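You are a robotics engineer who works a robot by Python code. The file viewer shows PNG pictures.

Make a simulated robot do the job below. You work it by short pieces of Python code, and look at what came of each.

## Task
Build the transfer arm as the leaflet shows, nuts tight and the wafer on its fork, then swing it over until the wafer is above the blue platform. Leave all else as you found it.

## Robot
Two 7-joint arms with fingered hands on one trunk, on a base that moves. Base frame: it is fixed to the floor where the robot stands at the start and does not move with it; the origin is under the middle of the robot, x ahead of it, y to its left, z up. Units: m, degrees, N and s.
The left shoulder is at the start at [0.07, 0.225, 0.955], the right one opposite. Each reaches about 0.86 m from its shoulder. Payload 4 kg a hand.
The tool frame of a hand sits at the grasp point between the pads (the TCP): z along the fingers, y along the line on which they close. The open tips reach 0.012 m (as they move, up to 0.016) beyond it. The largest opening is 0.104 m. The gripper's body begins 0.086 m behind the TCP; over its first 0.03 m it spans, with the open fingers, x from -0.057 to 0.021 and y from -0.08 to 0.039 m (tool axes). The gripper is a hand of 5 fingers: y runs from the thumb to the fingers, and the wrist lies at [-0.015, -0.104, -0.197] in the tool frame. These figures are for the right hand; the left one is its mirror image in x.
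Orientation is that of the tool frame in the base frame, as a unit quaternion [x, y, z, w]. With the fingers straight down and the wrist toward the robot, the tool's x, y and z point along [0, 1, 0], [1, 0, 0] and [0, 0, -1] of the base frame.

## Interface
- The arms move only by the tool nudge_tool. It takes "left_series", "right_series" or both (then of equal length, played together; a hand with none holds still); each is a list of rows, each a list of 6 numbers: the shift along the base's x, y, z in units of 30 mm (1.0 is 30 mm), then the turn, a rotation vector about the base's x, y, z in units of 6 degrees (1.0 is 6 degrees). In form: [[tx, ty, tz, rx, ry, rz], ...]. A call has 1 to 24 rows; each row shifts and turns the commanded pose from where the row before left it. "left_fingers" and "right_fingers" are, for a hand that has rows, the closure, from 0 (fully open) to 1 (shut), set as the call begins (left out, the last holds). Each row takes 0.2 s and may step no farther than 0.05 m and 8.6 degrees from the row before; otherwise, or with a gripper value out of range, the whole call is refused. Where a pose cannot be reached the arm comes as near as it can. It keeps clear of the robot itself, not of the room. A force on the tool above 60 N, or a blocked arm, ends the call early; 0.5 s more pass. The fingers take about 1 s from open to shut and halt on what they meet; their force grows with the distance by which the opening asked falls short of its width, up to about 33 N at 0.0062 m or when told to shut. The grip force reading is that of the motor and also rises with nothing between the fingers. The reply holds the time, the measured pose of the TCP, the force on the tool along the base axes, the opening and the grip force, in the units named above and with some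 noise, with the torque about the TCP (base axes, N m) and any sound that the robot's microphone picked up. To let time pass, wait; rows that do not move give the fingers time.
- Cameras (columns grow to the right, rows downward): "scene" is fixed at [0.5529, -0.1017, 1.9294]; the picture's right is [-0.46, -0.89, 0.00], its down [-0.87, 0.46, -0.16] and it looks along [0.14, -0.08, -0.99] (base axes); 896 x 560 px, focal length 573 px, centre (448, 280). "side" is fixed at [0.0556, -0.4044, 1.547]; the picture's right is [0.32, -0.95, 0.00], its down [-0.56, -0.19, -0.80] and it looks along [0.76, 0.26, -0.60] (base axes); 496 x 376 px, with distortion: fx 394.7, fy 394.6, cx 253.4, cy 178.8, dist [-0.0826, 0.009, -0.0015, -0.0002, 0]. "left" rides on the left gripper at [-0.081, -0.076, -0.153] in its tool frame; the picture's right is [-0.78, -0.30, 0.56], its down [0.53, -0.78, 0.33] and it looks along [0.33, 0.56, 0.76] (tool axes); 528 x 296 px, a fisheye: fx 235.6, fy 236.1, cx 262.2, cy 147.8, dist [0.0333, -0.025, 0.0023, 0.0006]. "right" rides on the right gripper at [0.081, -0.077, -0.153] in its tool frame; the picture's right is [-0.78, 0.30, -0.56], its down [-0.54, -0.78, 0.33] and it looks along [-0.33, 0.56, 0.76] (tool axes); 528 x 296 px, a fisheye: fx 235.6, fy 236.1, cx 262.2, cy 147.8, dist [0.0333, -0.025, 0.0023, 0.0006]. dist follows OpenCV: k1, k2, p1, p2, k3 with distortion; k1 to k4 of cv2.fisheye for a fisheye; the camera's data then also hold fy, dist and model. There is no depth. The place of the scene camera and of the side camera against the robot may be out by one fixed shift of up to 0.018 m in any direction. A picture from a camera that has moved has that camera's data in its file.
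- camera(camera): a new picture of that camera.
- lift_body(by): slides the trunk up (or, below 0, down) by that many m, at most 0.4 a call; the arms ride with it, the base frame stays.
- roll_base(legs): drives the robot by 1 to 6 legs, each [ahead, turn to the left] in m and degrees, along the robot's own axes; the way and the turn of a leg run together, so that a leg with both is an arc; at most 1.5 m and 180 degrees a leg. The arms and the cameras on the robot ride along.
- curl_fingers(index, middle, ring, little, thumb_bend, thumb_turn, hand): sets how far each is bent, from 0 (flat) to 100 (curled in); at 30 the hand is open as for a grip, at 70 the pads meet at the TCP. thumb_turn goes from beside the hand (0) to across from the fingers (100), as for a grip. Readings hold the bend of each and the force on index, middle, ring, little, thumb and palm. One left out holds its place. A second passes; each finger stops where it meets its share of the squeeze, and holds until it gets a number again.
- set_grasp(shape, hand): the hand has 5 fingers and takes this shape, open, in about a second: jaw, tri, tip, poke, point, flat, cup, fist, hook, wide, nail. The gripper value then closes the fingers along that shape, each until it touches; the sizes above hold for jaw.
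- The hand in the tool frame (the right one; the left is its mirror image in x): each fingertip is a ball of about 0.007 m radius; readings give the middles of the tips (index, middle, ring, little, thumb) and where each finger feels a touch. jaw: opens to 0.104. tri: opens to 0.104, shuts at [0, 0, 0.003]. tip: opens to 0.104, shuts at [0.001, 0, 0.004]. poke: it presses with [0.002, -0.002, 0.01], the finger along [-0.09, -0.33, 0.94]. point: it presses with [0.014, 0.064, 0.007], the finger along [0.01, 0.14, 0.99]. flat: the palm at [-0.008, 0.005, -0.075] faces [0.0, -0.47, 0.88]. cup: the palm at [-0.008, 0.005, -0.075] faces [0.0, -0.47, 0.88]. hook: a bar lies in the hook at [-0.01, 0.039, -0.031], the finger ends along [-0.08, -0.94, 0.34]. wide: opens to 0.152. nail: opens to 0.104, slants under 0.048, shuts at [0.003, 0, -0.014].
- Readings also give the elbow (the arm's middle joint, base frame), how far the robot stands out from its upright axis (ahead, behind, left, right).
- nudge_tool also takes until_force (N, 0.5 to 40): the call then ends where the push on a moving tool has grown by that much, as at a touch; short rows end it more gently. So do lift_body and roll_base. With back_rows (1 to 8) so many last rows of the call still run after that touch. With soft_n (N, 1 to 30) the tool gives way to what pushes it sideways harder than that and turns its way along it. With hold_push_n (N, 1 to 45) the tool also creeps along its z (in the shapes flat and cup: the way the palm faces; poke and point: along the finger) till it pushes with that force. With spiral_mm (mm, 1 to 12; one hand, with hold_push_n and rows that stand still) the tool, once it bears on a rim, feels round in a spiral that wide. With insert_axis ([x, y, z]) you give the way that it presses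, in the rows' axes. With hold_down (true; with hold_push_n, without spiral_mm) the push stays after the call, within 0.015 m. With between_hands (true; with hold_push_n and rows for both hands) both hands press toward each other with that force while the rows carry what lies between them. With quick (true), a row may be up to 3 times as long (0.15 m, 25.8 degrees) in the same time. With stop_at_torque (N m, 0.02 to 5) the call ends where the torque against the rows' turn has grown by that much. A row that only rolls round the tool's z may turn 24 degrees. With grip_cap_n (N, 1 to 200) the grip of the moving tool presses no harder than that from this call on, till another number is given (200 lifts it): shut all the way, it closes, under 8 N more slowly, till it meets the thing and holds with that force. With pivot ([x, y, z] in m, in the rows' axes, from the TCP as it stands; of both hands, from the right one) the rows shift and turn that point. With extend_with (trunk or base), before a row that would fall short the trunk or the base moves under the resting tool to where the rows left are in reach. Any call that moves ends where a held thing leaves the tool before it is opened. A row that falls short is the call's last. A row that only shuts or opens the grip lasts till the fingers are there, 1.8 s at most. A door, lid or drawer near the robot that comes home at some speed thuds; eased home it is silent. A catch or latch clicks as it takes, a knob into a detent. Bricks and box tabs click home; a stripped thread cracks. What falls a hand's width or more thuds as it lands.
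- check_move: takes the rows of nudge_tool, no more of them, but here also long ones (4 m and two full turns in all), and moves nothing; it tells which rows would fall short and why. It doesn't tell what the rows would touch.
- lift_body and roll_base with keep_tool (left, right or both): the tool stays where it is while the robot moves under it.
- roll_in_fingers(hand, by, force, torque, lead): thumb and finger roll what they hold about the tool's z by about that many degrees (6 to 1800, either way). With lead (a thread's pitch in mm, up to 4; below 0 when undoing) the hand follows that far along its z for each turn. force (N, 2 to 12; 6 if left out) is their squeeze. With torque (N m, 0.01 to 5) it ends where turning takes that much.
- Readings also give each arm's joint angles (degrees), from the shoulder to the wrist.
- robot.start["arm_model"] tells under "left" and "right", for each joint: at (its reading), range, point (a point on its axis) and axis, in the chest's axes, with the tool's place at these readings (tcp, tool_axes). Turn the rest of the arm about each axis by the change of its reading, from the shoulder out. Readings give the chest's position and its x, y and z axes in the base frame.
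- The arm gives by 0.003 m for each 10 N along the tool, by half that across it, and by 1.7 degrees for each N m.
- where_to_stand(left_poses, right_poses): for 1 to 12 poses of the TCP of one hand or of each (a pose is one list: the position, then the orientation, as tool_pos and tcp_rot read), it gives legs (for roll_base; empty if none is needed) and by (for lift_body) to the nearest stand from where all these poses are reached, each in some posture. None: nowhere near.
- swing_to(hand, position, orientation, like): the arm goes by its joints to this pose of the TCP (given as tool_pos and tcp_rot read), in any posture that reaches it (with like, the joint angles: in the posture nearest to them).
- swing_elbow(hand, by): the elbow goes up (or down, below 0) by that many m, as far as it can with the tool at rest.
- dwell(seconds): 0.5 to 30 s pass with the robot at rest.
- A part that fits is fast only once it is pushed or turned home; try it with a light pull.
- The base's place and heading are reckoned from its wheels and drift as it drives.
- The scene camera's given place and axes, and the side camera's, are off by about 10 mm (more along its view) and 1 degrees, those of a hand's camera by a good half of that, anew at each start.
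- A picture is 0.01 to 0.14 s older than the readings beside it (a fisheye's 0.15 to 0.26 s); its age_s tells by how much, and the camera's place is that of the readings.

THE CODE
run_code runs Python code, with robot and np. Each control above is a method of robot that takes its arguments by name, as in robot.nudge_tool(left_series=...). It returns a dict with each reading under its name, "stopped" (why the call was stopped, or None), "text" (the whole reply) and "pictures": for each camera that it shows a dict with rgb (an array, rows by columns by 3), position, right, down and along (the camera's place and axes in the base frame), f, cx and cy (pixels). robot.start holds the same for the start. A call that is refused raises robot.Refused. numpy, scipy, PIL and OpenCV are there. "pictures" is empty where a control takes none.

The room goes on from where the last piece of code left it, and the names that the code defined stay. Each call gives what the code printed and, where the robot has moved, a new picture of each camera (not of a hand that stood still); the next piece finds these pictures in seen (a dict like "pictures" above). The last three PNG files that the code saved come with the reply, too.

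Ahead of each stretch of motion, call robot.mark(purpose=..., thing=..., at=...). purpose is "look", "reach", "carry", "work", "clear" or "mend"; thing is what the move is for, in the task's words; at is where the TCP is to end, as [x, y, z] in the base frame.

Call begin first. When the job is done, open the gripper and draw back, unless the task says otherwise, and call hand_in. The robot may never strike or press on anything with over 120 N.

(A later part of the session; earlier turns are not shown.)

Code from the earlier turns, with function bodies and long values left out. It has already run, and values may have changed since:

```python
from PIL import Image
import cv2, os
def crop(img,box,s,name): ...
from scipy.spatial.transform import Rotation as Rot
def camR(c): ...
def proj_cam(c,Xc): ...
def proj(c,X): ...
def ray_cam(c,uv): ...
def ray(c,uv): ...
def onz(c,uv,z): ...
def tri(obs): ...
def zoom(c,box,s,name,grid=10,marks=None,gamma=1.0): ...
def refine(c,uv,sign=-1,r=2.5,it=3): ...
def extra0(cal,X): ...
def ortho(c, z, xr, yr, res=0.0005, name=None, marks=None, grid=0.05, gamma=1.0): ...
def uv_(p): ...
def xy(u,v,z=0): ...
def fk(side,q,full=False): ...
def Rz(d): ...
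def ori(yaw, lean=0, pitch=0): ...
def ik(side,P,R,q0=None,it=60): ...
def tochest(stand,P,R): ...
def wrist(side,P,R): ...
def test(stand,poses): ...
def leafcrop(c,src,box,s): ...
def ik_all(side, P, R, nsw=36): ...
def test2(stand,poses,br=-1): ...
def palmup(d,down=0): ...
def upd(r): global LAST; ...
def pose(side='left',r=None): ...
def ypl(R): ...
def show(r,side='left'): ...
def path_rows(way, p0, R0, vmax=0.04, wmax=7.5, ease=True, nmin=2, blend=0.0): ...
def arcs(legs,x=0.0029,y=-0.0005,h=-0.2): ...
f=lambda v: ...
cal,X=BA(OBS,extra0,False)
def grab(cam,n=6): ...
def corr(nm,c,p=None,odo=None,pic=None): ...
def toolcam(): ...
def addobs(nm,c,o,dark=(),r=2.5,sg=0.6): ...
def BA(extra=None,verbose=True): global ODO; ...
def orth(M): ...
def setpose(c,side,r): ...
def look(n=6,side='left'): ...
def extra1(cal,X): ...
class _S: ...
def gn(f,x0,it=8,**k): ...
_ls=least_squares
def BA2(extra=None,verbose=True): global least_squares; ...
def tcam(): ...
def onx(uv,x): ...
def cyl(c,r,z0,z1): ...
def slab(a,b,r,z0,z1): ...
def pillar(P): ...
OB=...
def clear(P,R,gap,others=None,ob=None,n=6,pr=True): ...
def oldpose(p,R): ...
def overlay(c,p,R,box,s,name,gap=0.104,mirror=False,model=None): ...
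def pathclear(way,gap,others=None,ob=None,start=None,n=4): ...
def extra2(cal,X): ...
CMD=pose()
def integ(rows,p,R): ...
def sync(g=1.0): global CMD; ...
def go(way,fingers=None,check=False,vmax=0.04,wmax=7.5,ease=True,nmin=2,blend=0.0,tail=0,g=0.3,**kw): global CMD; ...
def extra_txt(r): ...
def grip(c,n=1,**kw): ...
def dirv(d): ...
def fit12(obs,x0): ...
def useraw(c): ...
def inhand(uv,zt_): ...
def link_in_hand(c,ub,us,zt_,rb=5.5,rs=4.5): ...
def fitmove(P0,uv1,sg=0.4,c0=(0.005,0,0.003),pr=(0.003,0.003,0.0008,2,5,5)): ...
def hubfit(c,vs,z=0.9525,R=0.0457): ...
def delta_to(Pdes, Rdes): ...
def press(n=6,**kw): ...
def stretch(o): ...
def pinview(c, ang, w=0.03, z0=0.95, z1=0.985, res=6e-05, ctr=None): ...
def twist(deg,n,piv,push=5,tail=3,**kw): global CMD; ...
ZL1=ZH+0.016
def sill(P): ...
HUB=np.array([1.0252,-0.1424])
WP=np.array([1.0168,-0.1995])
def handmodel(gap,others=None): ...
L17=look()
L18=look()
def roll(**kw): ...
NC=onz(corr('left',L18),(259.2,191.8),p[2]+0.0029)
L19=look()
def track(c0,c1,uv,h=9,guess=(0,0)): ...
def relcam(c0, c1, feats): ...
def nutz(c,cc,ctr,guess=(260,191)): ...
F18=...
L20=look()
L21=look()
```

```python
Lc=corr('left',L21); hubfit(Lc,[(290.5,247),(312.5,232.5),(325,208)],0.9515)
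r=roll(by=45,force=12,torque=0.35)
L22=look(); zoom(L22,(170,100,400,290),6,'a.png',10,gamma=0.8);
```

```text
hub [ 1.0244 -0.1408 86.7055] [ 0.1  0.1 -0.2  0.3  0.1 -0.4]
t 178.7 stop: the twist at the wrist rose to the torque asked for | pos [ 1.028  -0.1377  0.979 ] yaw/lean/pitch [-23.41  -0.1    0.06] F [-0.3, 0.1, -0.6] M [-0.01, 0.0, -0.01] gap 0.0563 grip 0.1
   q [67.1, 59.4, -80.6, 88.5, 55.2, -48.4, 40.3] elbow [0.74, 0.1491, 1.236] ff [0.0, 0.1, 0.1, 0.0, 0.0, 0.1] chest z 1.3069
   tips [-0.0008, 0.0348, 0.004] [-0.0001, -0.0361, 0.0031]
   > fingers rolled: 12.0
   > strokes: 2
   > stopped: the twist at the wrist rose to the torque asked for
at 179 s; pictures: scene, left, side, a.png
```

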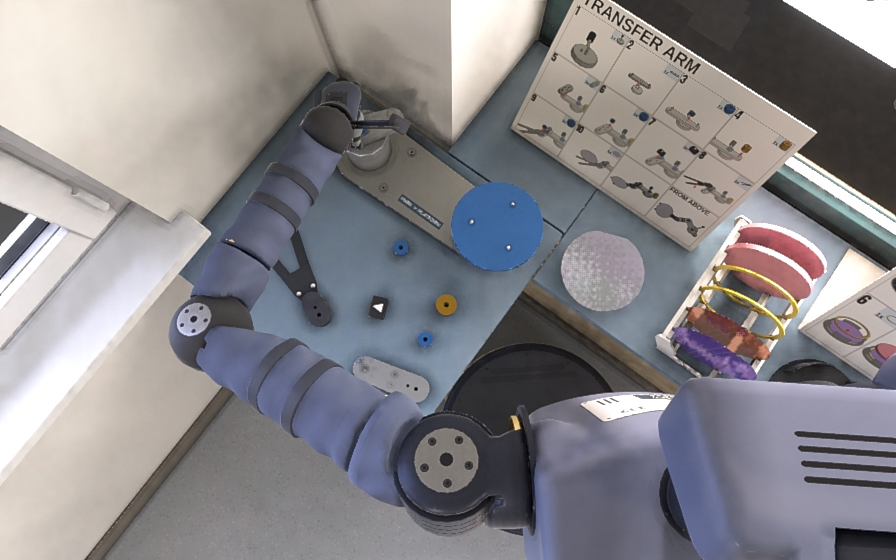

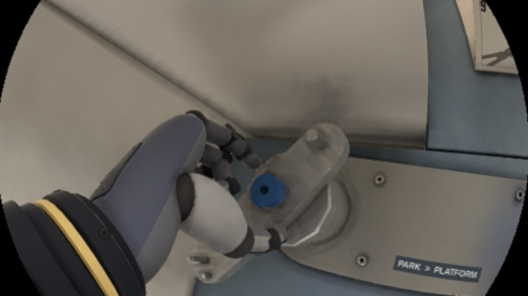

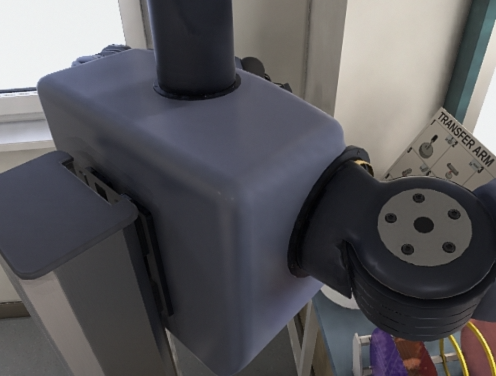

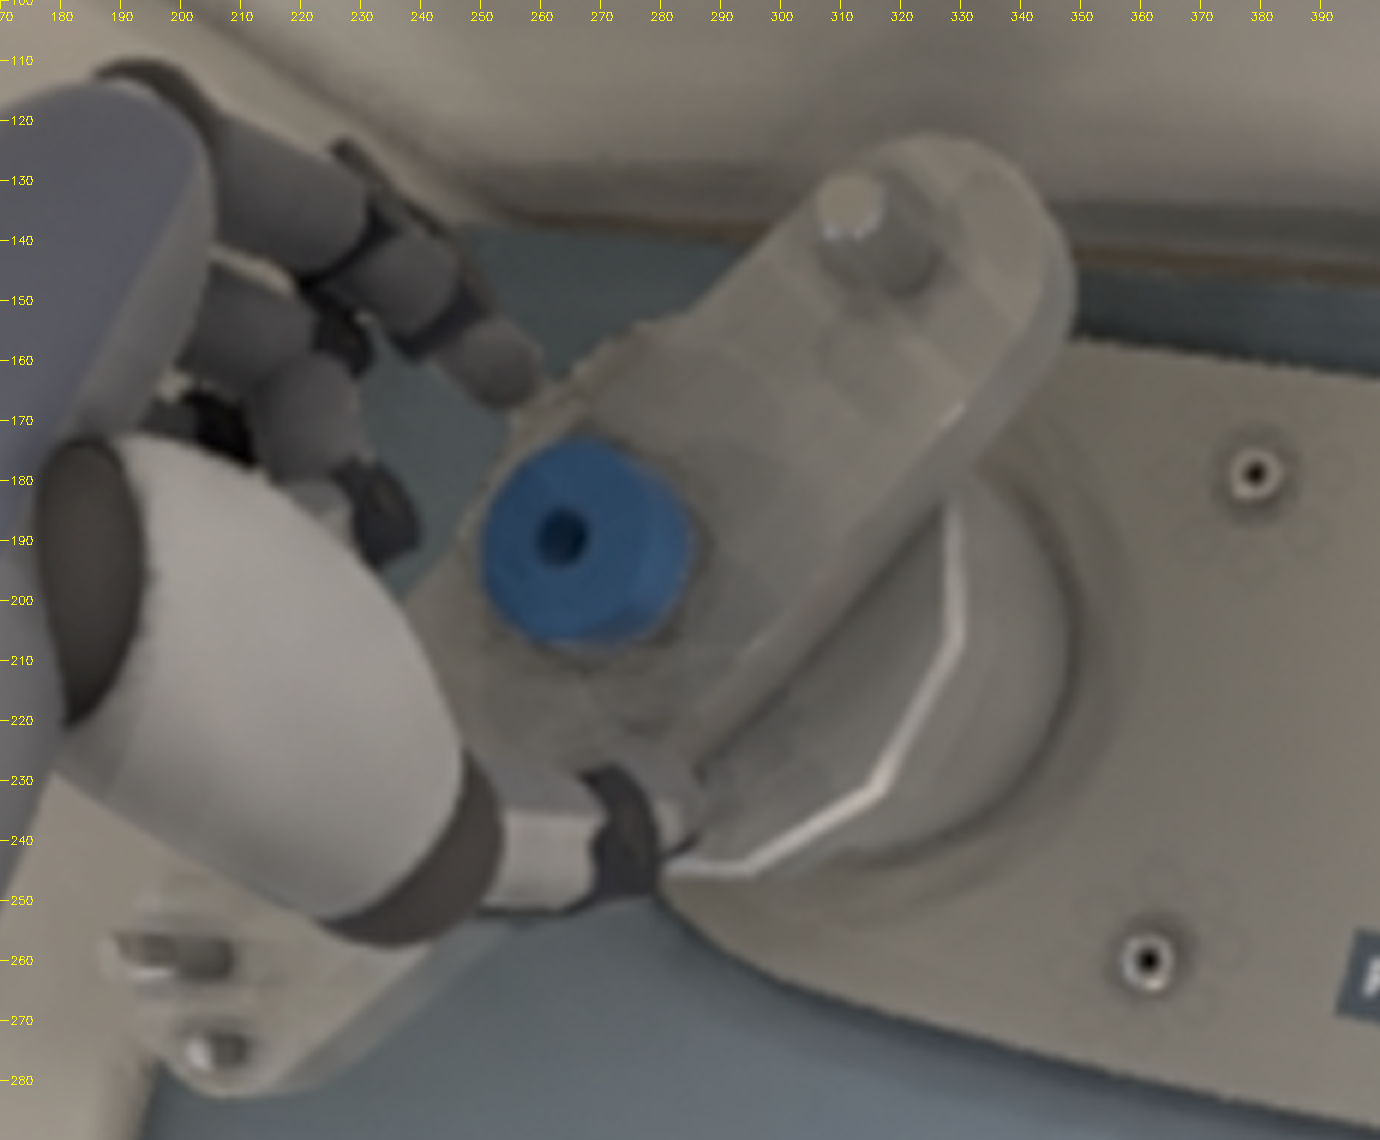

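```python
OB['nut1']=cyl(HUB,0.014,ZL1,ZL1+0.018); OB.pop('hstud',None)
GW=np.array([X['W'][0],X['W'][1],0.880]); Rw=ori(-14)
way=[(CMD[0]+[0,0,0.04],CMD[1]),((0.93,-0.12,1.03),ori(-18)),((0.72,-0.128,0.97),Rw),(GW+[0,0,0.035],Rw)]
pathclear(way+[(GW,Rw)],0.056,'tip',n=5); rr=go(way+[(GW,Rw)],check=True)
if 'every row' in rr['text']:
    robot.mark(purpose="reach",thing="brass weight",at=GW.tolist())
    r=go(way,fingers=0.46,blend=0.8,tail=2)
    L23=look(); Lc=corr('left',L23); u=refine(L23,proj(Lc,X['W'])[0],-1,7); print(u,proj(Lc,X['W']),onz(Lc,u,0.887))
    zoom(L23,(190,100,400,290),6,'a.png',10,marks=[u],gamma=0.8)
```

```text
[(11.9, 'L1', 'thtip', [1.028, -0.138, 0.989]), (12.0, 'table', 'idxtip', [0.682, -0.134, 0.88]), (13.2, 'nut1', 'thtip', [1.028, -0.138, 0.989]), (23.9, 'hub', 'idxtip', [1.028, -0.138, 0.989]), (32.9, 'lever', 'idxtip', [1.028, -0.138, 0.989])]
13 rows: left hand would fall short: row 9, 10 (row 9: joint 4 at its end (1 is at the shoulder); short by 0.022 m and 0.0 degrees; another posture of the arm reaches the last pose; with extend_with the robot looks for a place from which the rows are in reach)
left fingertips at the last pose, as now bent (base frame): [[0.715, -0.142, 0.877], [0.679, -0.124, 0.928], [0.68, -0.108, 0.937], [0.682, -0.097, 0.943], [0.646, -0.125, 0.878]]
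at 179 s; pictures: scene, side
```

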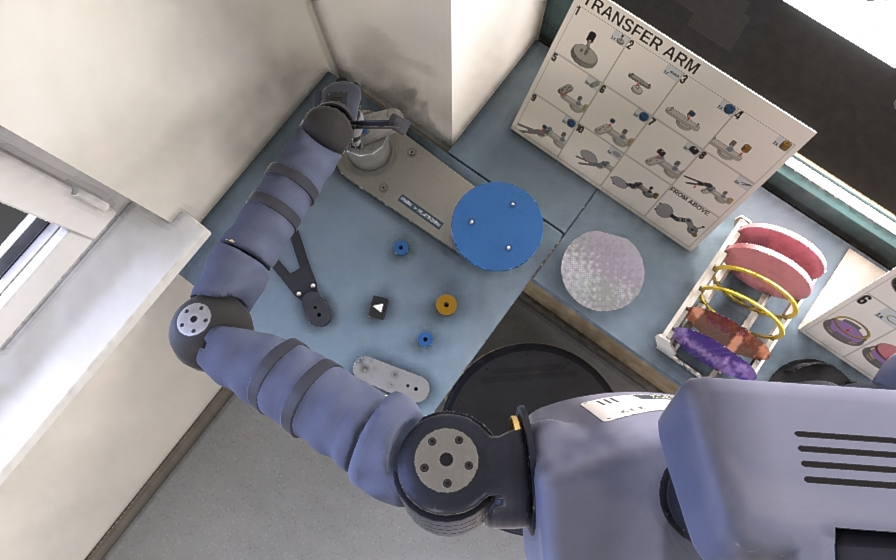

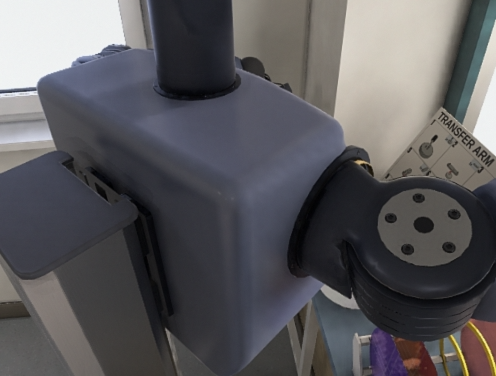

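```python
robot.mark(purpose="clear",thing="blue nut",at=(pose()[0]+[0,0,0.07]).tolist())
r=upd(robot.lift_body(by=0.07)); show(r); sync(1.0)
way=[((0.93,-0.125,1.04),ori(-20)),((0.74,-0.128,0.96),Rw),(GW+[0,0,0.035],Rw)]
pathclear(way+[(GW,Rw)],0.056,'tip',n=5); rr=go(way+[(GW,Rw)],check=True)
if 'every row' in rr['text']:
    robot.mark(purpose="reach",thing="brass weight",at=GW.tolist())
    r=go(way,fingers=0.46,blend=0.8,tail=2)
    L23=look(); Lc=corr('left',L23); u=refine(L23,proj(Lc,X['W'])[0],-1,7); print(u,proj(Lc,X['W']),onz(Lc,u,0.887))
    zoom(L23,(190,100,400,290),6,'a.png',10,marks=[u],gamma=0.8)
```

```text
t 180.2 stop: None | pos [ 1.0283 -0.1373  1.0485] yaw/lean/pitch [-23.51  -0.03   0.16] F [-0.3, 0.1, -0.3] M [-0.02, 0.0, 0.01] gap 0.0563 grip 0.1
   q [68.2, 59.6, -81.8, 88.6, 55.7, -48.1, 40.4] elbow [0.7414, 0.149, 1.3093] ff [0.1, 0.1, 0.1, 0.1, 0.0, 0.0] chest z 1.3748
[(12.0, 'table', 'idxtip', [0.682, -0.134, 0.88]), (33.7, 'platform', 'idxPIP', [0.701, -0.132, 0.93]), (47.7, 'nut1', 'idxtip', [0.97, -0.13, 1.043]), (54.8, 'plate', 'idxDIP', [0.682, -0.134, 0.88]), (63.6, 'L1pin', 'idxtip', [0.989, -0.132, 1.045])]
12 rows: every row is in reach
left fingertips at the last pose, as now bent (base frame): [[0.714, -0.143, 0.878], [0.679, -0.125, 0.929], [0.68, -0.108, 0.938], [0.682, -0.097, 0.944], [0.646, -0.125, 0.879]]
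t 183.0 stop: None | pos [ 0.6799 -0.1341  0.9137] yaw/lean/pitch [-14.22  -0.16  -0.02] F [1.5, 0.2, -0.5] M [0.02, -0.02, -0.03] gap 0.0563 grip 0.0
   q [30.7, 60.6, -95.7, 133.0, -10.7, -78.9, 103.4] elbow [0.6652, 0.1858, 1.2182] ff [0.0, 0.0, 0.1, 0.1, 0.0, 0.0] chest z 1.3753
   meas-cmd mm [-1.6  0.3 -1.3] deg [ 0.16 -0.02 -0.22]
   > left_mean force: [-0.28, -0.3, 0.04]
   > left joints allow a turn about the tool's z of: [80.0, -50.0]
[277.50819801 196.40992592] [[276.38054833 197.0458388 ]] [ 0.68151508 -0.13541978  0.887     ]
at 183 s; pictures: scene, right, left, side, a.png
```

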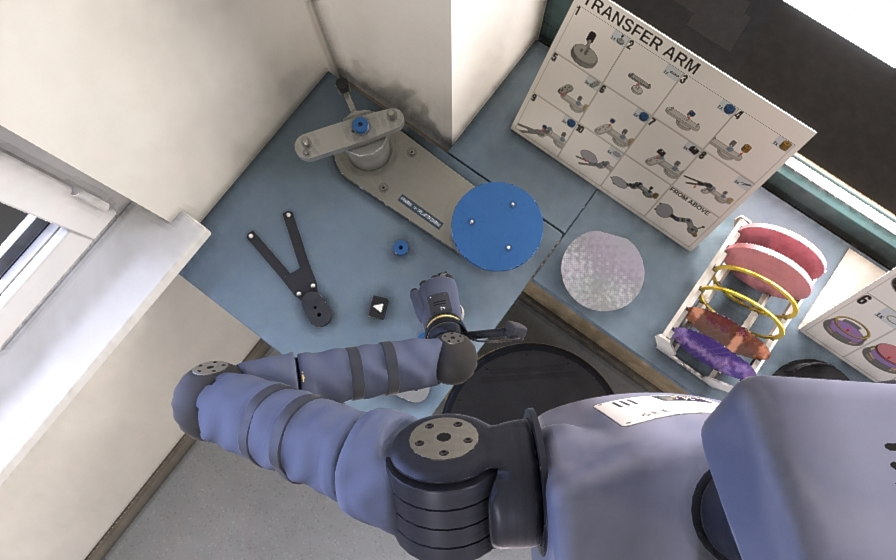

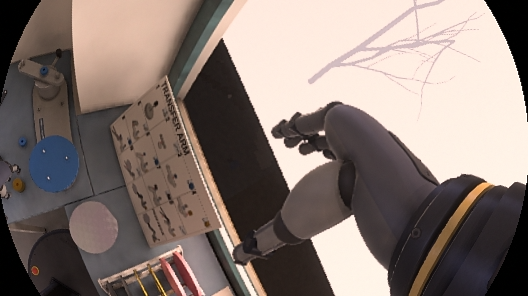

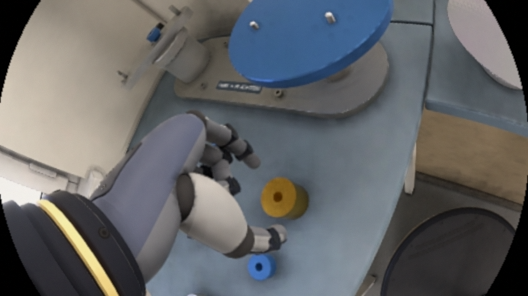

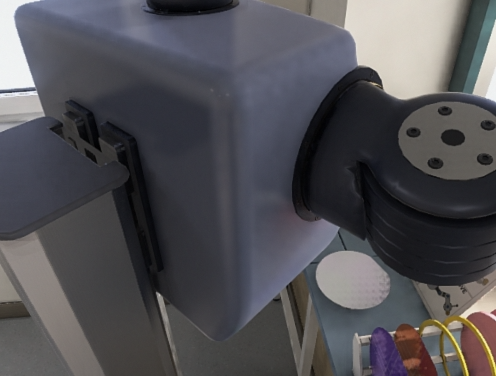

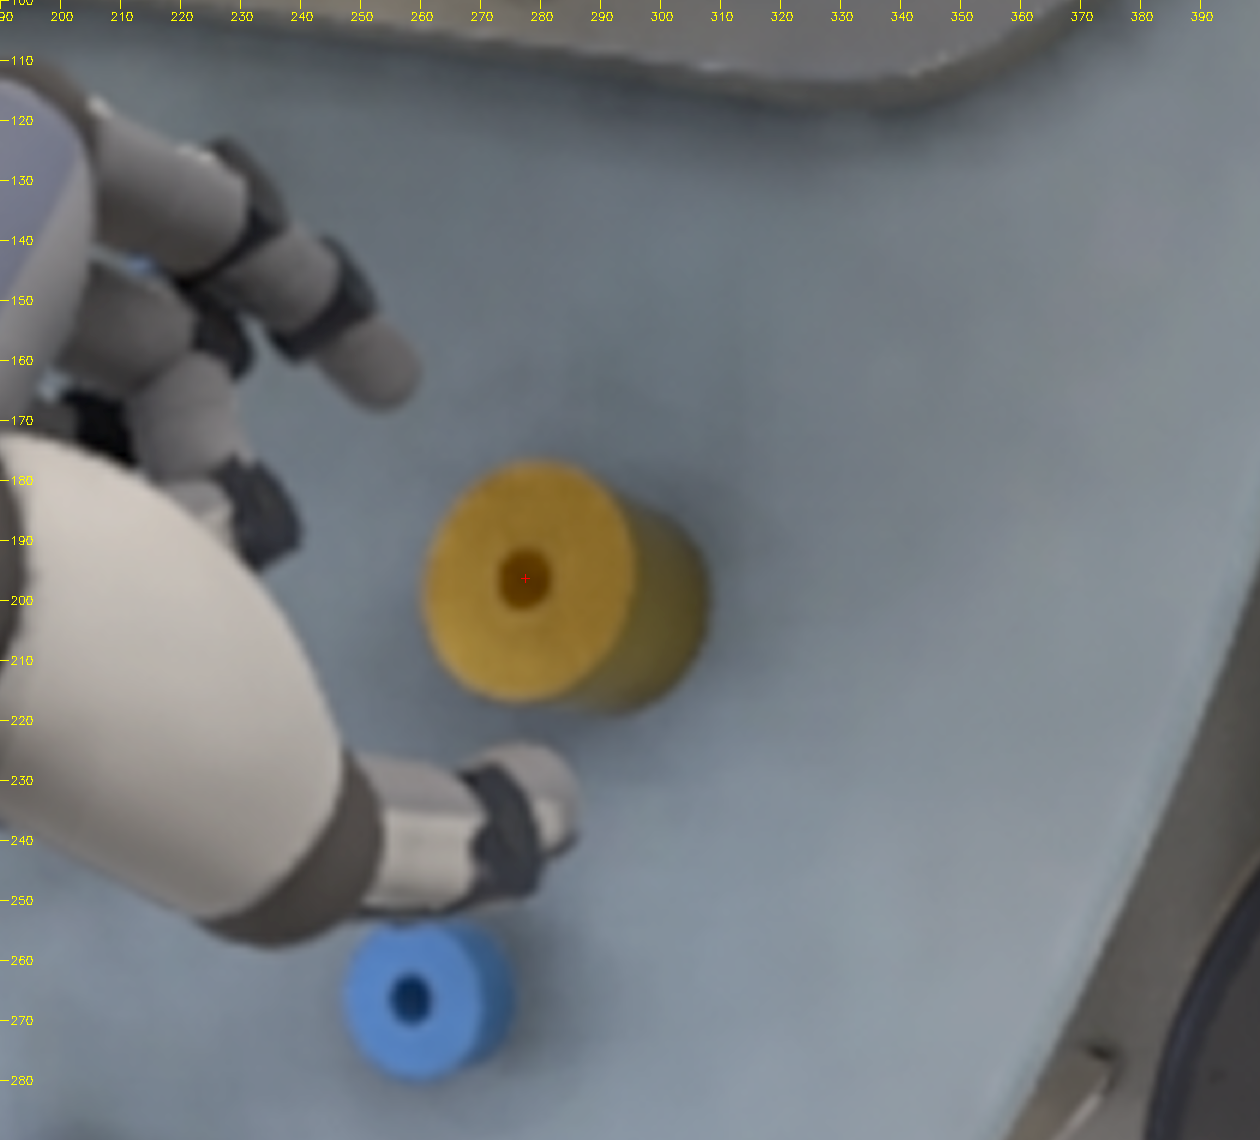

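```python
S5=grab('scene',6); D5=grab('side',6)
p,R=pose(); w=onz(Lc,u,0.887)
Pc=CMD[0]+np.r_[(w-p)[:2],0]; Pc[2]=0.8805
r=go([(Pc,Rw)],vmax=0.012,tail=1)
r=grip(1.0,grip_cap_n=22)
L24=look(4); u24=refine(L24,(259,189),-1,8); p,R=pose(); ZG=(p[2]+CMD[0][2])/2; WT=inhand(u24,ZG-0.887); print(u24,WT,ZG)
if 0.03<r['left_finger_gap']<0.042:
    WB=WT+[0,0,0.030]
    Pw=np.array([*WP,ZL1+0.022+0.012])-Rw@WB
    way=[(CMD[0]+[0.005,0,0.035],Rw),((0.76,-0.13,0.975),Rw),((0.92,-0.165,1.045),Rw),(Pw+[0,0,0.012],Rw),(Pw,Rw)]
    pathclear(way,0.04,'tip'); rr=go(way,check=True)
    if 'every row' in rr['text']:
        robot.mark(purpose="carry",thing="brass weight",at=[Pw[0],Pw[1],ZL1+WB[2]])
        r=go(way,blend=0.8,vmax=0.035,tail=2)
        L25=look(); Lc=corr('left',L25); u=refine(L25,u24,-1,8); print(u)
        zoom(L25,(170,100,400,290),6,'a.png',10,marks=proj(Lc,[[*WP,ZL1],[*WP,ZL1+0.022],[*HUB,ZL1+0.017],X['s1']+[0,0,0.004],X['s2']+[0,0,0.004]]),gamma=0.8)
```

```text
t 184.5 stop: None | pos [ 0.6819 -0.1357  0.8836] yaw/lean/pitch [-14.22  -0.25   0.05] F [0.1, 0.6, -0.4] M [-0.03, 0.02, 0.0] gap 0.0563 grip 0.0
   q [30.0, 57.9, -97.4, 126.7, -12.8, -75.7, 105.9] elbow [0.6639, 0.173, 1.2107] ff [0.0, 0.1, 0.0, 0.1, 0.1, 0.1] chest z 1.377
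   meas-cmd mm [-0.8 -0.1  3.1] deg [ 0.23 -0.11 -0.22]
   > left joints allow a turn about the tool's z of: [80.0, -60.0]
t 186.7 stop: None | pos [ 0.6825 -0.1358  0.8835] yaw/lean/pitch [-14.22  -0.23  -0.11] F [-0.1, 0.2, -1.4] M [-0.01, 0.05, -0.03] gap 0.029 grip 17.6
   q [29.9, 58.0, -97.4, 126.7, -12.8, -75.7, 105.8] elbow [0.6673, 0.1733, 1.2109] ff [14.5, 0.0, 0.0, 0.1, 14.9, 0.0] chest z 1.377
   tips [[-0.0001, 0.0216, 0.0043], [0.008, -0.0036, -0.0569], [0.0244, -0.0066, -0.0646], [0.0355, -0.0073, -0.0699], [-0.0086, -0.0244, 0.0037]]
   > left_mean force: [0.0, 0.1, -0.08]
   > left_touch: [[0.0002, 0.0173, 0.0044], -, -, -, [-0.0083, -0.0206, 0.0027]]
   > left joints allow a turn about the tool's z of: [80.0, -60.0]
[258.014547   194.90591416] [ 0.00096488 -0.0019188  -0.004535  ] 0.8824649999999999
at 187 s; pictures: scene, left, side
```

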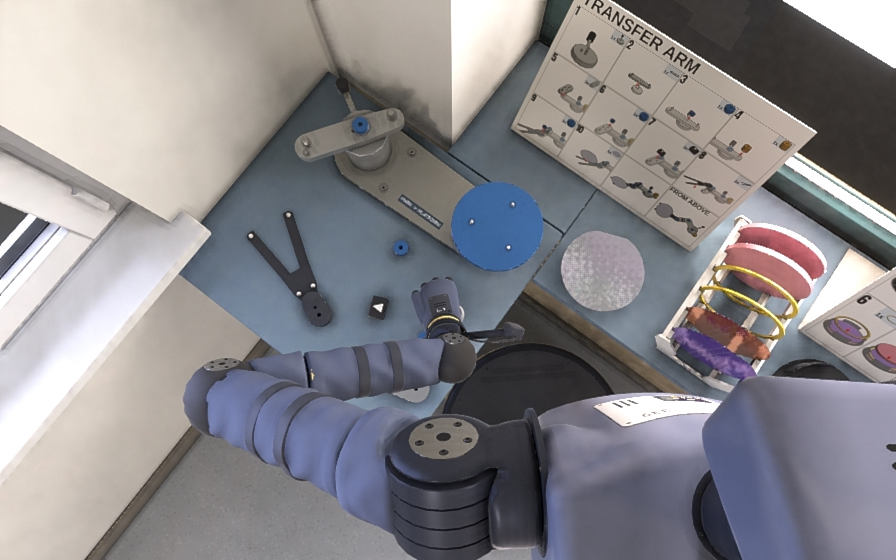

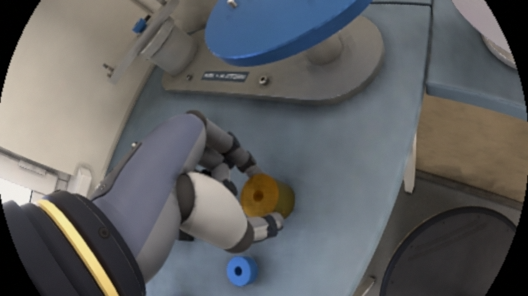

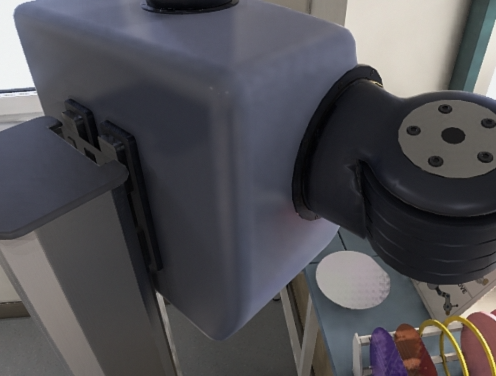

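```python
robot.mark(purpose="carry",thing="brass weight",at=[WP[0],WP[1],ZL1+0.026])
r=go([(CMD[0]+[0,0,0.012],Rw)],fingers=1.0,vmax=0.004,ease=False,tail=2,grip_cap_n=13); print(r['left_fingertips'])
L25=look(4); print(refine(L25,u24,-1,8))
Image.fromarray(np.hstack([zoom(L24,(220,150,320,250),7,None,10,gamma=0.7),zoom(L25,(220,150,320,250),7,None,10,gamma=0.7)])).save('a.png')
```

```text
t 188.1 stop: None | pos [ 0.6809 -0.1353  0.8952] yaw/lean/pitch [-14.22  -0.16  -0.02] F [0.0, 0.7, -2.9] M [-0.01, -0.02, 0.0] gap 0.0305 grip 13.0
   q [30.2, 58.8, -96.8, 129.2, -12.1, -77.2, 104.9] elbow [0.6632, 0.1796, 1.2117] ff [12.1, 0.0, 0.1, 0.0, 12.2, 0.1] chest z 1.377
   meas-cmd mm [-1.5  0.3  1.8] deg [ 0.16 -0.02 -0.22]
   > left_mean force: [0.13, 0.12, -2.32]
   > left_touch: [[0.0013, 0.0176, 0.0044], -, -, -, [-0.0008, -0.0197, 0.0028]]
   > left joints allow a turn about the tool's z of: [80.0, -70.0]
[[0.001, 0.0223, 0.0044], [0.0089, -0.0018, -0.0595], [0.0248, -0.0057, -0.0653], [0.037, -0.0061, -0.0699], [-0.0012, -0.0255, 0.0029]]
[258.4060988  194.33328954]
at 188 s; pictures: scene, left, side, a.png
```

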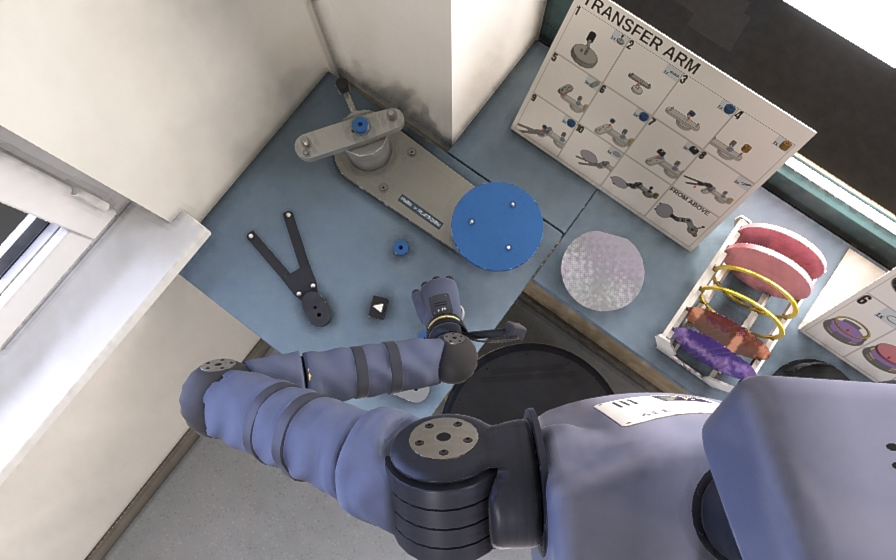

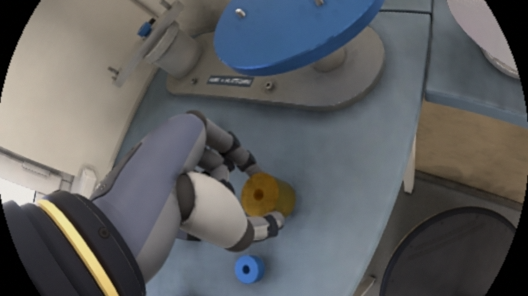

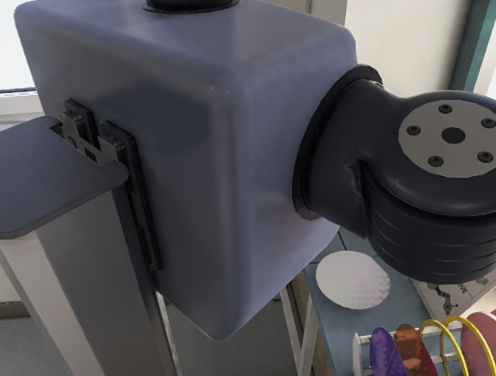

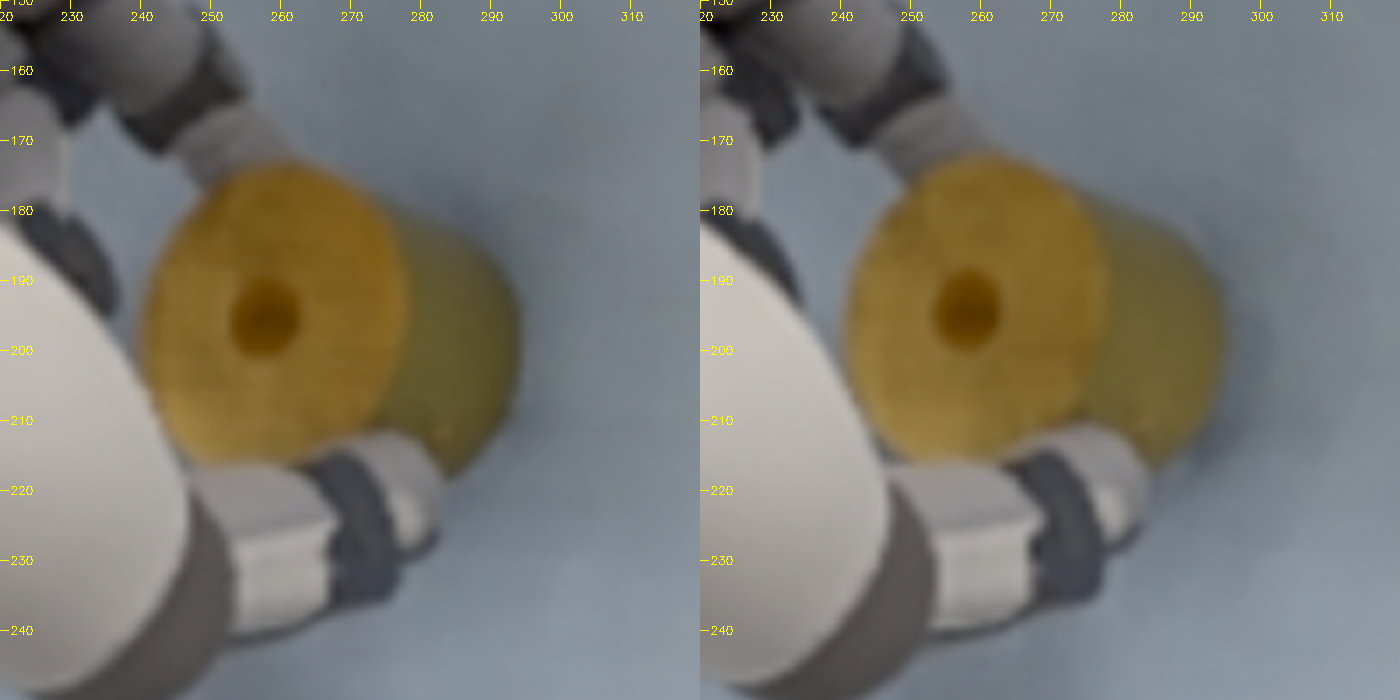

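```python
WT=inhand((258.4,194.33),-0.0045); WB=WT+[0,0,0.030]; print(WT)
Pw=np.array([*WP,ZL1+0.022+0.014])-Rw@WB
way=[((0.70,-0.132,0.925),Rw),((0.78,-0.135,0.985),Rw),((0.92,-0.17,1.048),Rw),(Pw+[0,0,0.01],Rw),(Pw,Rw)]
pathclear(way,0.04,'tip'); rr=go(way,check=True)
if 'every row' in rr['text']:
    r=go(way,blend=0.8,vmax=0.032,tail=2)
    L26=look(); Lc=corr('left',L26); u=refine(L26,u24,-1,8); print(u)
    zoom(L26,(170,100,400,290),6,'a.png',10,marks=proj(Lc,[[*WP,ZL1],[*WP,ZL1+0.022],[*HUB,ZL1+0.017],X['s1']+[0,0,0.004],X['s2']+[0,0,0.004]]),gamma=0.8)
```

```text
[ 0.00047553 -0.00162958 -0.0045    ]
[(20.9, 'pillar', 'idxPIP', [1.018, -0.2, 1.039]), (33.4, 'L1pin', 'thtip', [1.018, -0.2, 1.029]), (33.4, 'platform', 'idxPIP', [0.711, -0.132, 0.933]), (35.5, 'table', 'idxtip', [0.686, -0.134, 0.904])]
12 rows: every row is in reach
left fingertips at the last pose, as now bent (base frame): [[1.04, -0.205, 1.026], [1.018, -0.191, 1.089], [1.019, -0.175, 1.096], [1.021, -0.163, 1.1], [0.994, -0.196, 1.027]]
t 191.6 stop: None | pos [ 1.0162 -0.2     1.0297] yaw/lean/pitch [-13.81  -0.07  -0.09] F [-0.5, 0.0, -3.0] M [0.01, 0.01, 0.02] gap 0.0301 grip 13.0
   q [64.3, 49.3, -79.0, 87.9, 41.9, -58.3, 59.7] elbow [0.757, 0.0982, 1.2821] ff [11.6, 0.0, 0.1, 0.0, 11.7, 0.0] chest z 1.3777
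   meas-cmd mm [-2.1  0.4  0.7] deg [0.09 0.07 0.19]
   > left_mean force: [0.16, 0.1, -2.7]
   > left_touch: [[0.0007, 0.0184, 0.0036], -, -, -, [0.0008, -0.0198, 0.0029]]
   > left joints allow a turn about the tool's z of: [110.0, -120.0]
[257.65308527 195.16985817]
at 192 s; pictures: scene, left, side, a.png
```

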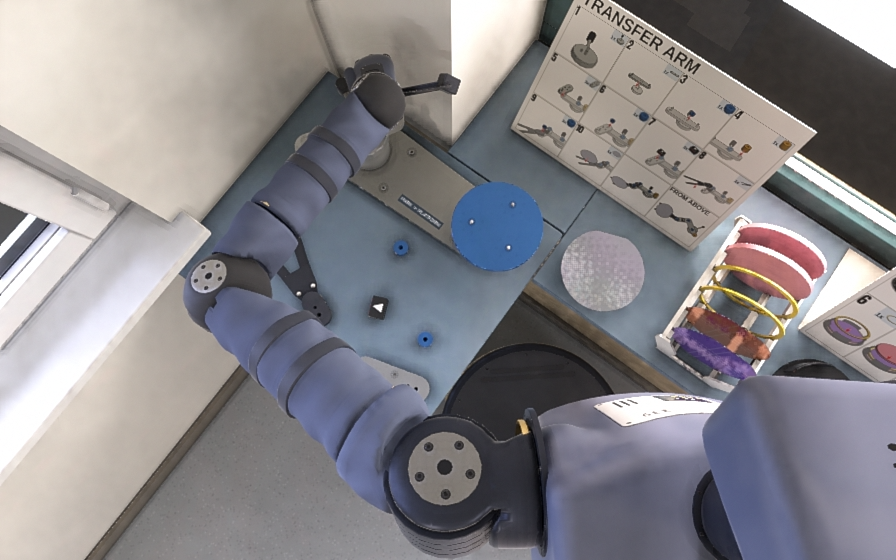

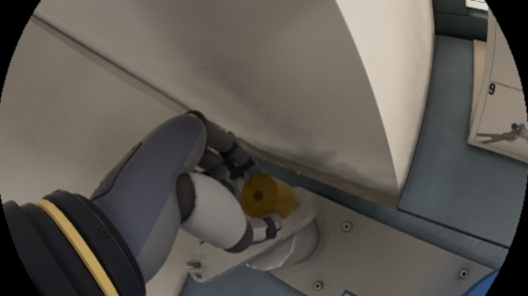

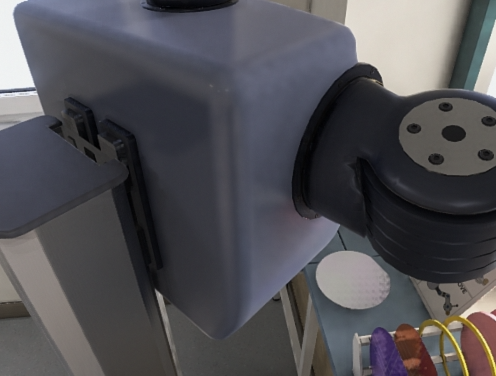

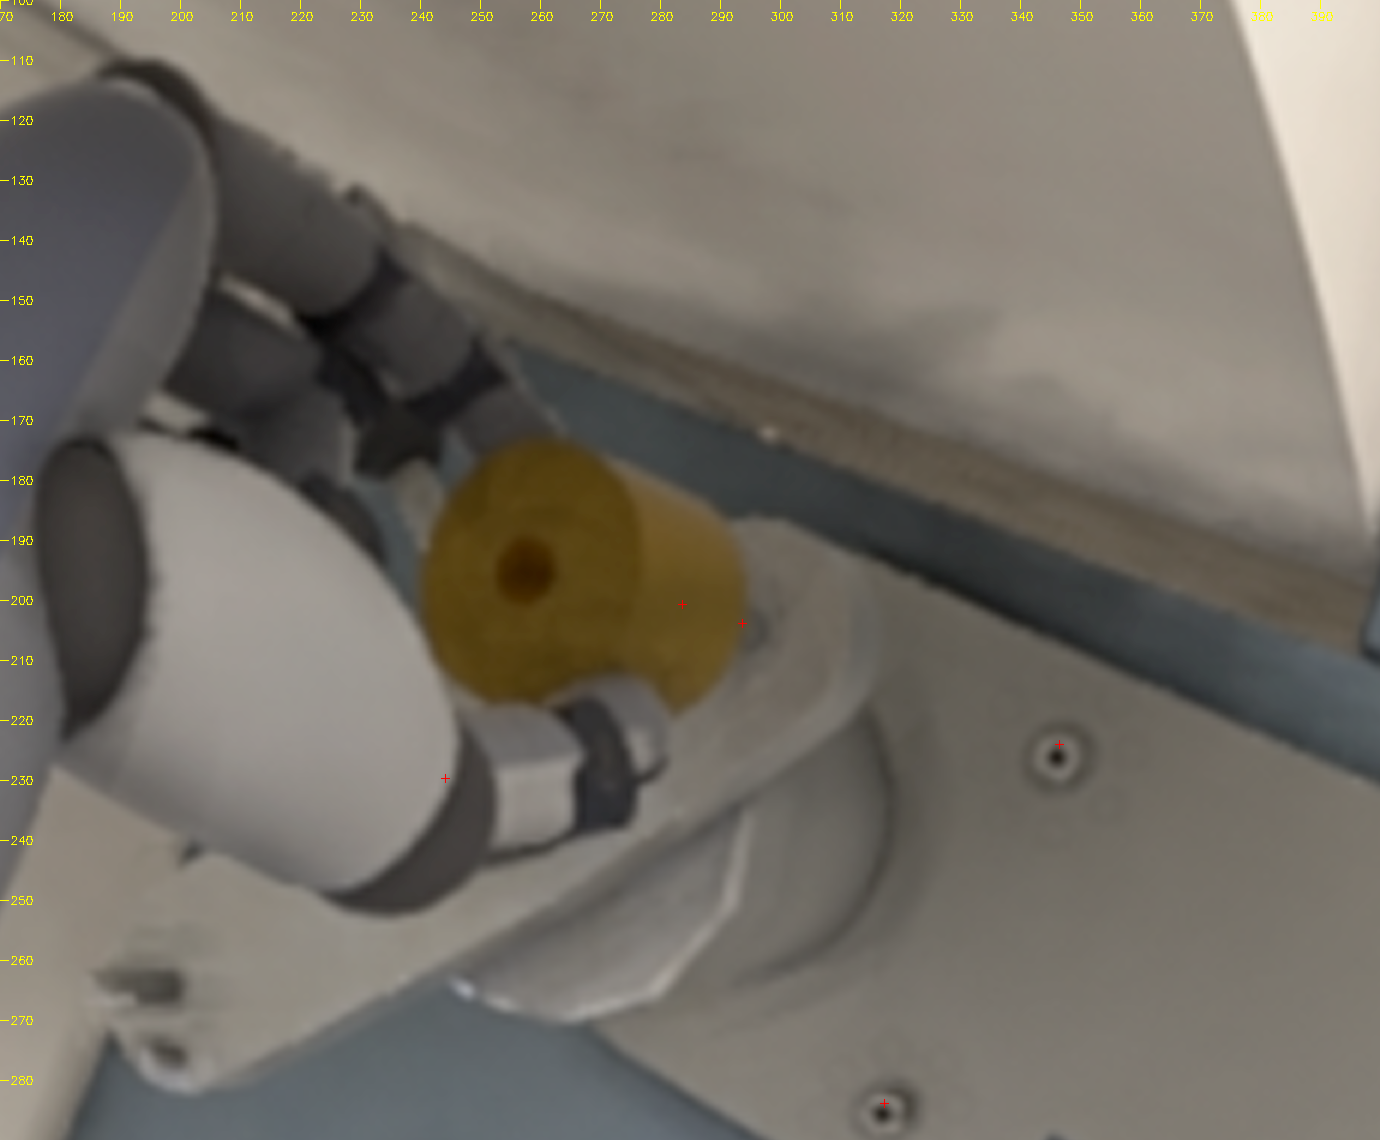

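```python
def screws(c):
    cc=corr('left',c); out=[]
    for k in('s1','s2'):
        g=proj(cc,X[k]+[0,0,0.004])[0]; u=refine(c,g,-1,4.5); u=refine(c,u,-1,2.5); out.append(onz(cc,u,0.8745))
    return np.array(out)
for c,pp_,nu in[(L17,(325,164),None),(L18,None,(259.2,191.8,0.9896)),(L20,(319,152.3),(260.6,191.5,0.9846)),(L21,(305.5,136),(259.2,191.74,0.9838)),(L22,(311.6,134),(263.7,189.5,0.9838))]:
    s=screws(c); cc=corr('left',c); m=s.mean(0)
    print(np.round(s[:,:2],4).tolist(),'pin rel',None if pp_ is None else np.round((onz(cc,pp_,ZL1+0.022)-m)[:2],4),'hub rel',None if nu is None else np.round((onz(cc,nu[:2],nu[2])-m)[:2],4))
s=screws(L26); print(s,s.mean(0),'base seen',onz(Lc,(293.3,205),ZL1))
WT=inhand((257.65,195.17),-0.0045); WB=WT+[0,0,0.030]; p,R=pose(); print('weight bottom',p+R@WB)
```

```text
[[0.94, -0.1311], [0.9795, -0.2124]] pin rel [ 0.0557 -0.027 ] hub rel None
[[0.941, -0.1319], [0.9806, -0.2133]] pin rel None hub rel [0.0638 0.0311]
[[0.9418, -0.1322], [0.9808, -0.2134]] pin rel [ 0.0553 -0.0263] hub rel [0.0633 0.0309]
[[0.9415, -0.1309], [0.9809, -0.2122]] pin rel [ 0.0548 -0.0267] hub rel [0.0636 0.0307]
[[0.9417, -0.1343], [0.983, -0.2145]] pin rel [ 0.0548 -0.0258] hub rel [0.0629 0.0317]
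[[ 0.94015703 -0.13347789  0.8745    ]
 [ 0.98077428 -0.21292532  0.8745    ]] [ 0.96046566 -0.17320161  0.8745    ] base seen [ 1.01608052 -0.19852497  0.9675    ]
weight bottom [ 1.01461559 -0.19815429  1.00420481]
at 192 s; pictures: none, as the robot has not moved
```

```python
d=np.array([0.0013,-0.001,0]); Pc=CMD[0]+d
r=go([(Pc-[0,0,0.007],CMD[1]),(Pc-[0,0,0.041],CMD[1])],vmax=0.004,ease=False,until_force=3.5,g=0)
p,R=pose(); print('weight bottom',p+R@WB)
L27=look(4); print(refine(L27,u24,-1,8)); zoom(L27,(190,120,380,280),6,'a.png',10,gamma=0.8);
```

```text
t 193.3 stop: stopped in row 6 (left hand): the force on the tool changed by as much as was asked; the commanded pose now lies on the row's line, as far along as the tool got | pos [ 1.0203 -0.2019  1.0165] yaw/lean/pitch [-13.81  -0.07  -0.09] F [-0.7, -0.4, -2.1] M [0.0, -0.01, -0.01] gap 0.0312 grip 12.9
   q [63.3, 47.9, -79.0, 85.6, 41.1, -57.0, 59.5] elbow [0.7581, 0.0933, 1.2735] ff [12.3, 0.1, 0.1, 0.0, 12.1, 0.1] chest z 1.3777
   meas-cmd mm [ 1.4 -0.7 28.3] deg [0.06 0.05 0.13]
   > left_touch: [[-0.0007, 0.0181, 0.0038], -, -, -, [0.0004, -0.0198, 0.004]]
   > left joints allow a turn about the tool's z of: [100.0, -110.0]
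weight bottom [ 1.01871559 -0.20005429  0.99100481]
[258.20936268 194.39944425]
at 193 s; pictures: scene, left, side, a.png
```

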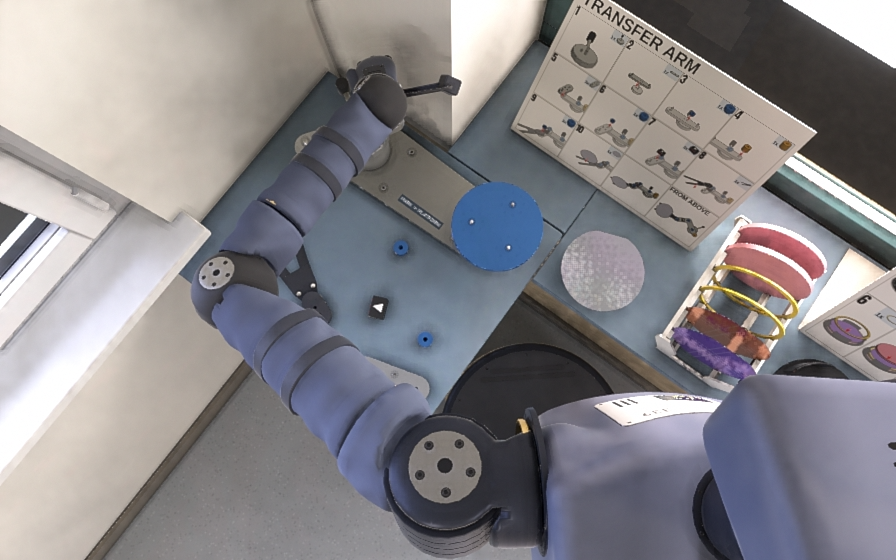

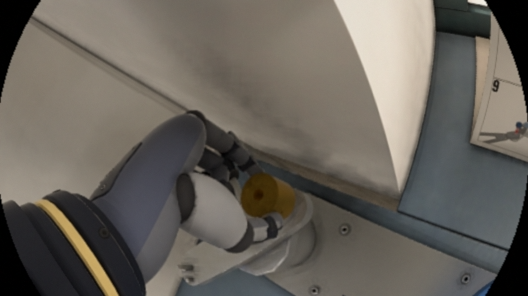

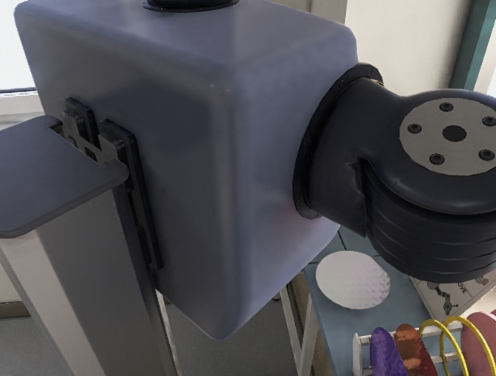

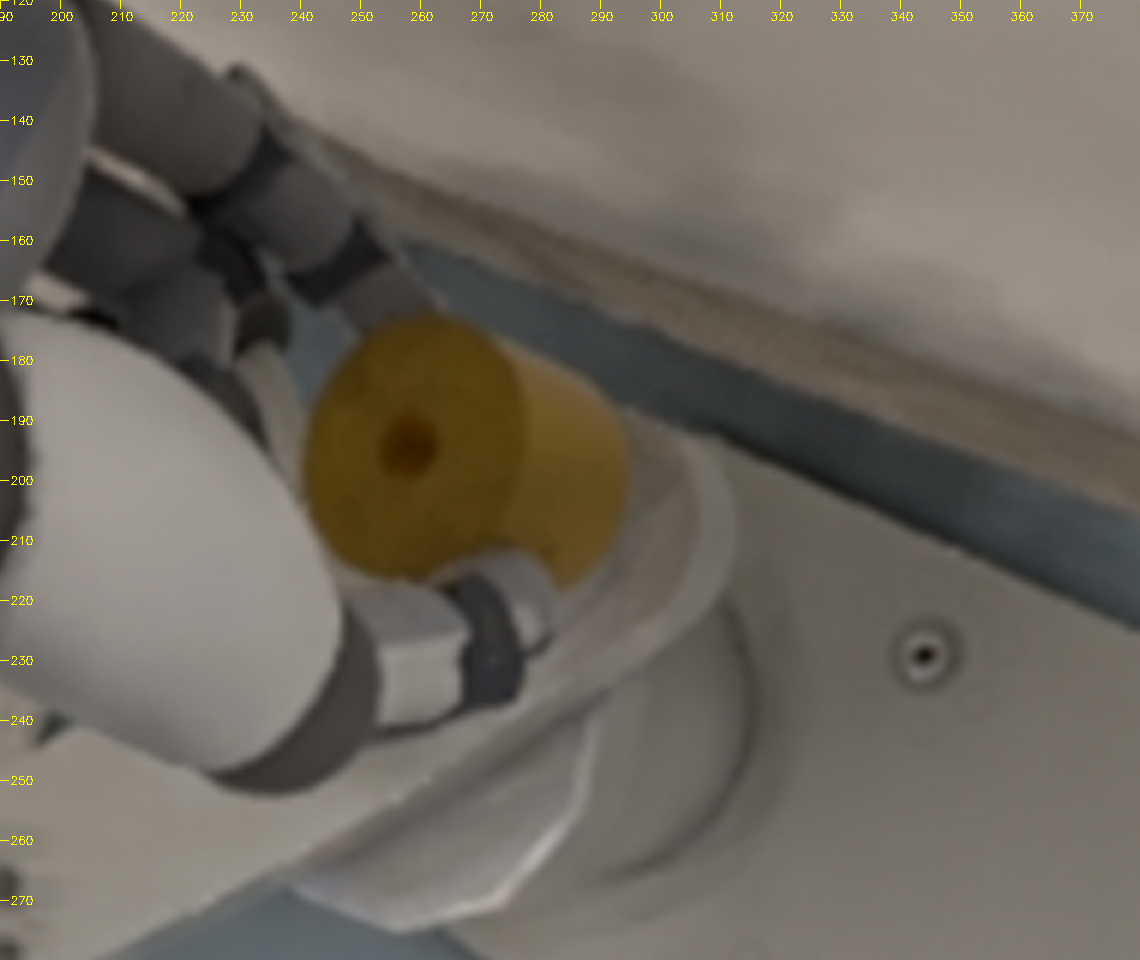

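```python
s=screws(L27); m=s.mean(0); pin=m[:2]+[0.0554,-0.0260]; WT=inhand((258.2,194.4),-0.0045); WB=WT+[0,0,0.030]; p,R=pose(); wb=p+R@WB; print(s,pin,wb,pin-wb[:2])
F26=[(346.3,226.2,0.8745),(317,285.3,0.8745),(463,273.5,0.8745),(279,265.5,0.9515),(291,251,0.9515),(197,264.5,ZL1+0.003),(311,207,ZL1-0.004),(398,207,0.857)]
cc=relcam(L26,L27,F26); print('bottom in L26 frame',wb+cc['position']-corr('left',L27)['position'])
```

```text
[[ 0.94146607 -0.1312214   0.8745    ]
 [ 0.98107559 -0.21248197  0.8745    ]] [ 1.01667083 -0.19785169] [ 1.01888354 -0.20082761  0.99100338] [-0.00221271  0.00297592]
cam shift [-0.5  0.3  1.4] [-0.17 -0.02  0.05] res [0.3 0.1 0.1 0.3 0.8 0.2 4.1 0.1] [0.88 0.89 0.95 0.94 0.92 0.95 0.6  0.98]
bottom in L26 frame [ 1.01833889 -0.20048621  0.9923678 ]
at 193 s; pictures: none, as the robot has not moved
```

```python
d=np.array([-0.0023,0.002,0]); Pc=CMD[0]+d
r=go([(CMD[0]+d*0.5+[0,0,0.002],CMD[1]),(Pc+[0,0,0.002],CMD[1])],vmax=0.002,ease=False,tail=1,g=0)
L28=look(4); s=screws(L28); m=s.mean(0); pin=m[:2]+[0.0554,-0.0260]; p,R=pose(); wb=p+R@WB; print(pin-wb[:2])
cc=relcam(L26,L28,F26); b26=wb+cc['position']-corr('left',L28)['position']; e=(np.array([1.0159,-0.1992])-b26[:2]+pin-wb[:2])/2; print('bottom in L26 frame',b26,'err',e)
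if np.linalg.norm(e)<0.0012:
    r=go([(CMD[0]-[0,0,0.031],CMD[1])],vmax=0.003,ease=False,until_force=3.5,g=0)
    p,R=pose(); print('weight bottom',p+R@WB)
```

```text
t 194.2 stop: None | pos [ 1.0186 -0.2008  1.0179] yaw/lean/pitch [-13.81  -0.07  -0.09] F [0.3, 0.4, -2.6] M [-0.01, 0.02, -0.02] gap 0.0312 grip 13.1
   q [63.1, 48.5, -78.9, 86.7, 40.8, -57.3, 60.0] elbow [0.7578, 0.0989, 1.2763] ff [12.2, 0.1, 0.0, 0.1, 12.2, 0.0] chest z 1.3777
   meas-cmd mm [ 0.6 -0.9 -0.6] deg [ 0.  0. -0.]
   > left_touch: [[-0.0005, 0.0176, 0.0028], -, -, -, [-0.0003, -0.02, 0.0039]]
   > left joints allow a turn about the tool's z of: [100.0, -110.0]
[0.00043324 0.00066523]
cam shift [-1.2  1.7  0.9] [-0.2   0.01  0.1 ] res [0.2 0.1 0.  0.3 0.7 0.1 3.2 0.1] [0.89 0.92 0.93 0.95 0.95 0.95 0.63 0.99]
bottom in L26 frame [ 1.01597002 -0.19806995  0.99334959] err [ 0.00018161 -0.00023241]
t 196.7 stop: stopped in row 10 (left hand): the force on the tool changed by as much as was asked; the commanded pose now lies on the row's line, as far along as the tool got | pos [ 1.0164 -0.201   0.9948] yaw/lean/pitch [-13.81  -0.09   0.07] F [0.6, -1.8, -1.4] M [-0.03, 0.01, 0.01] gap 0.031 grip 12.9
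   q [60.8, 47.5, -79.0, 84.6, 38.8, -55.0, 60.7] elbow [0.7555, 0.0962, 1.2668] ff [12.8, 0.1, 0.0, 0.0, 11.8, 0.0] chest z 1.3774
   meas-cmd mm [-1.6 -1.1  7.3] deg [-0.02 -0.16 -0.  ]
   > left_touch: [[0.0, 0.0182, 0.0039], -, -, -, [-0.0008, -0.0186, 0.003]]
   > left joints allow a turn about the tool's z of: [100.0, -110.0]
weight bottom [ 1.01505514 -0.19993627  0.96929914]
at 197 s; pictures: scene, left, side
```

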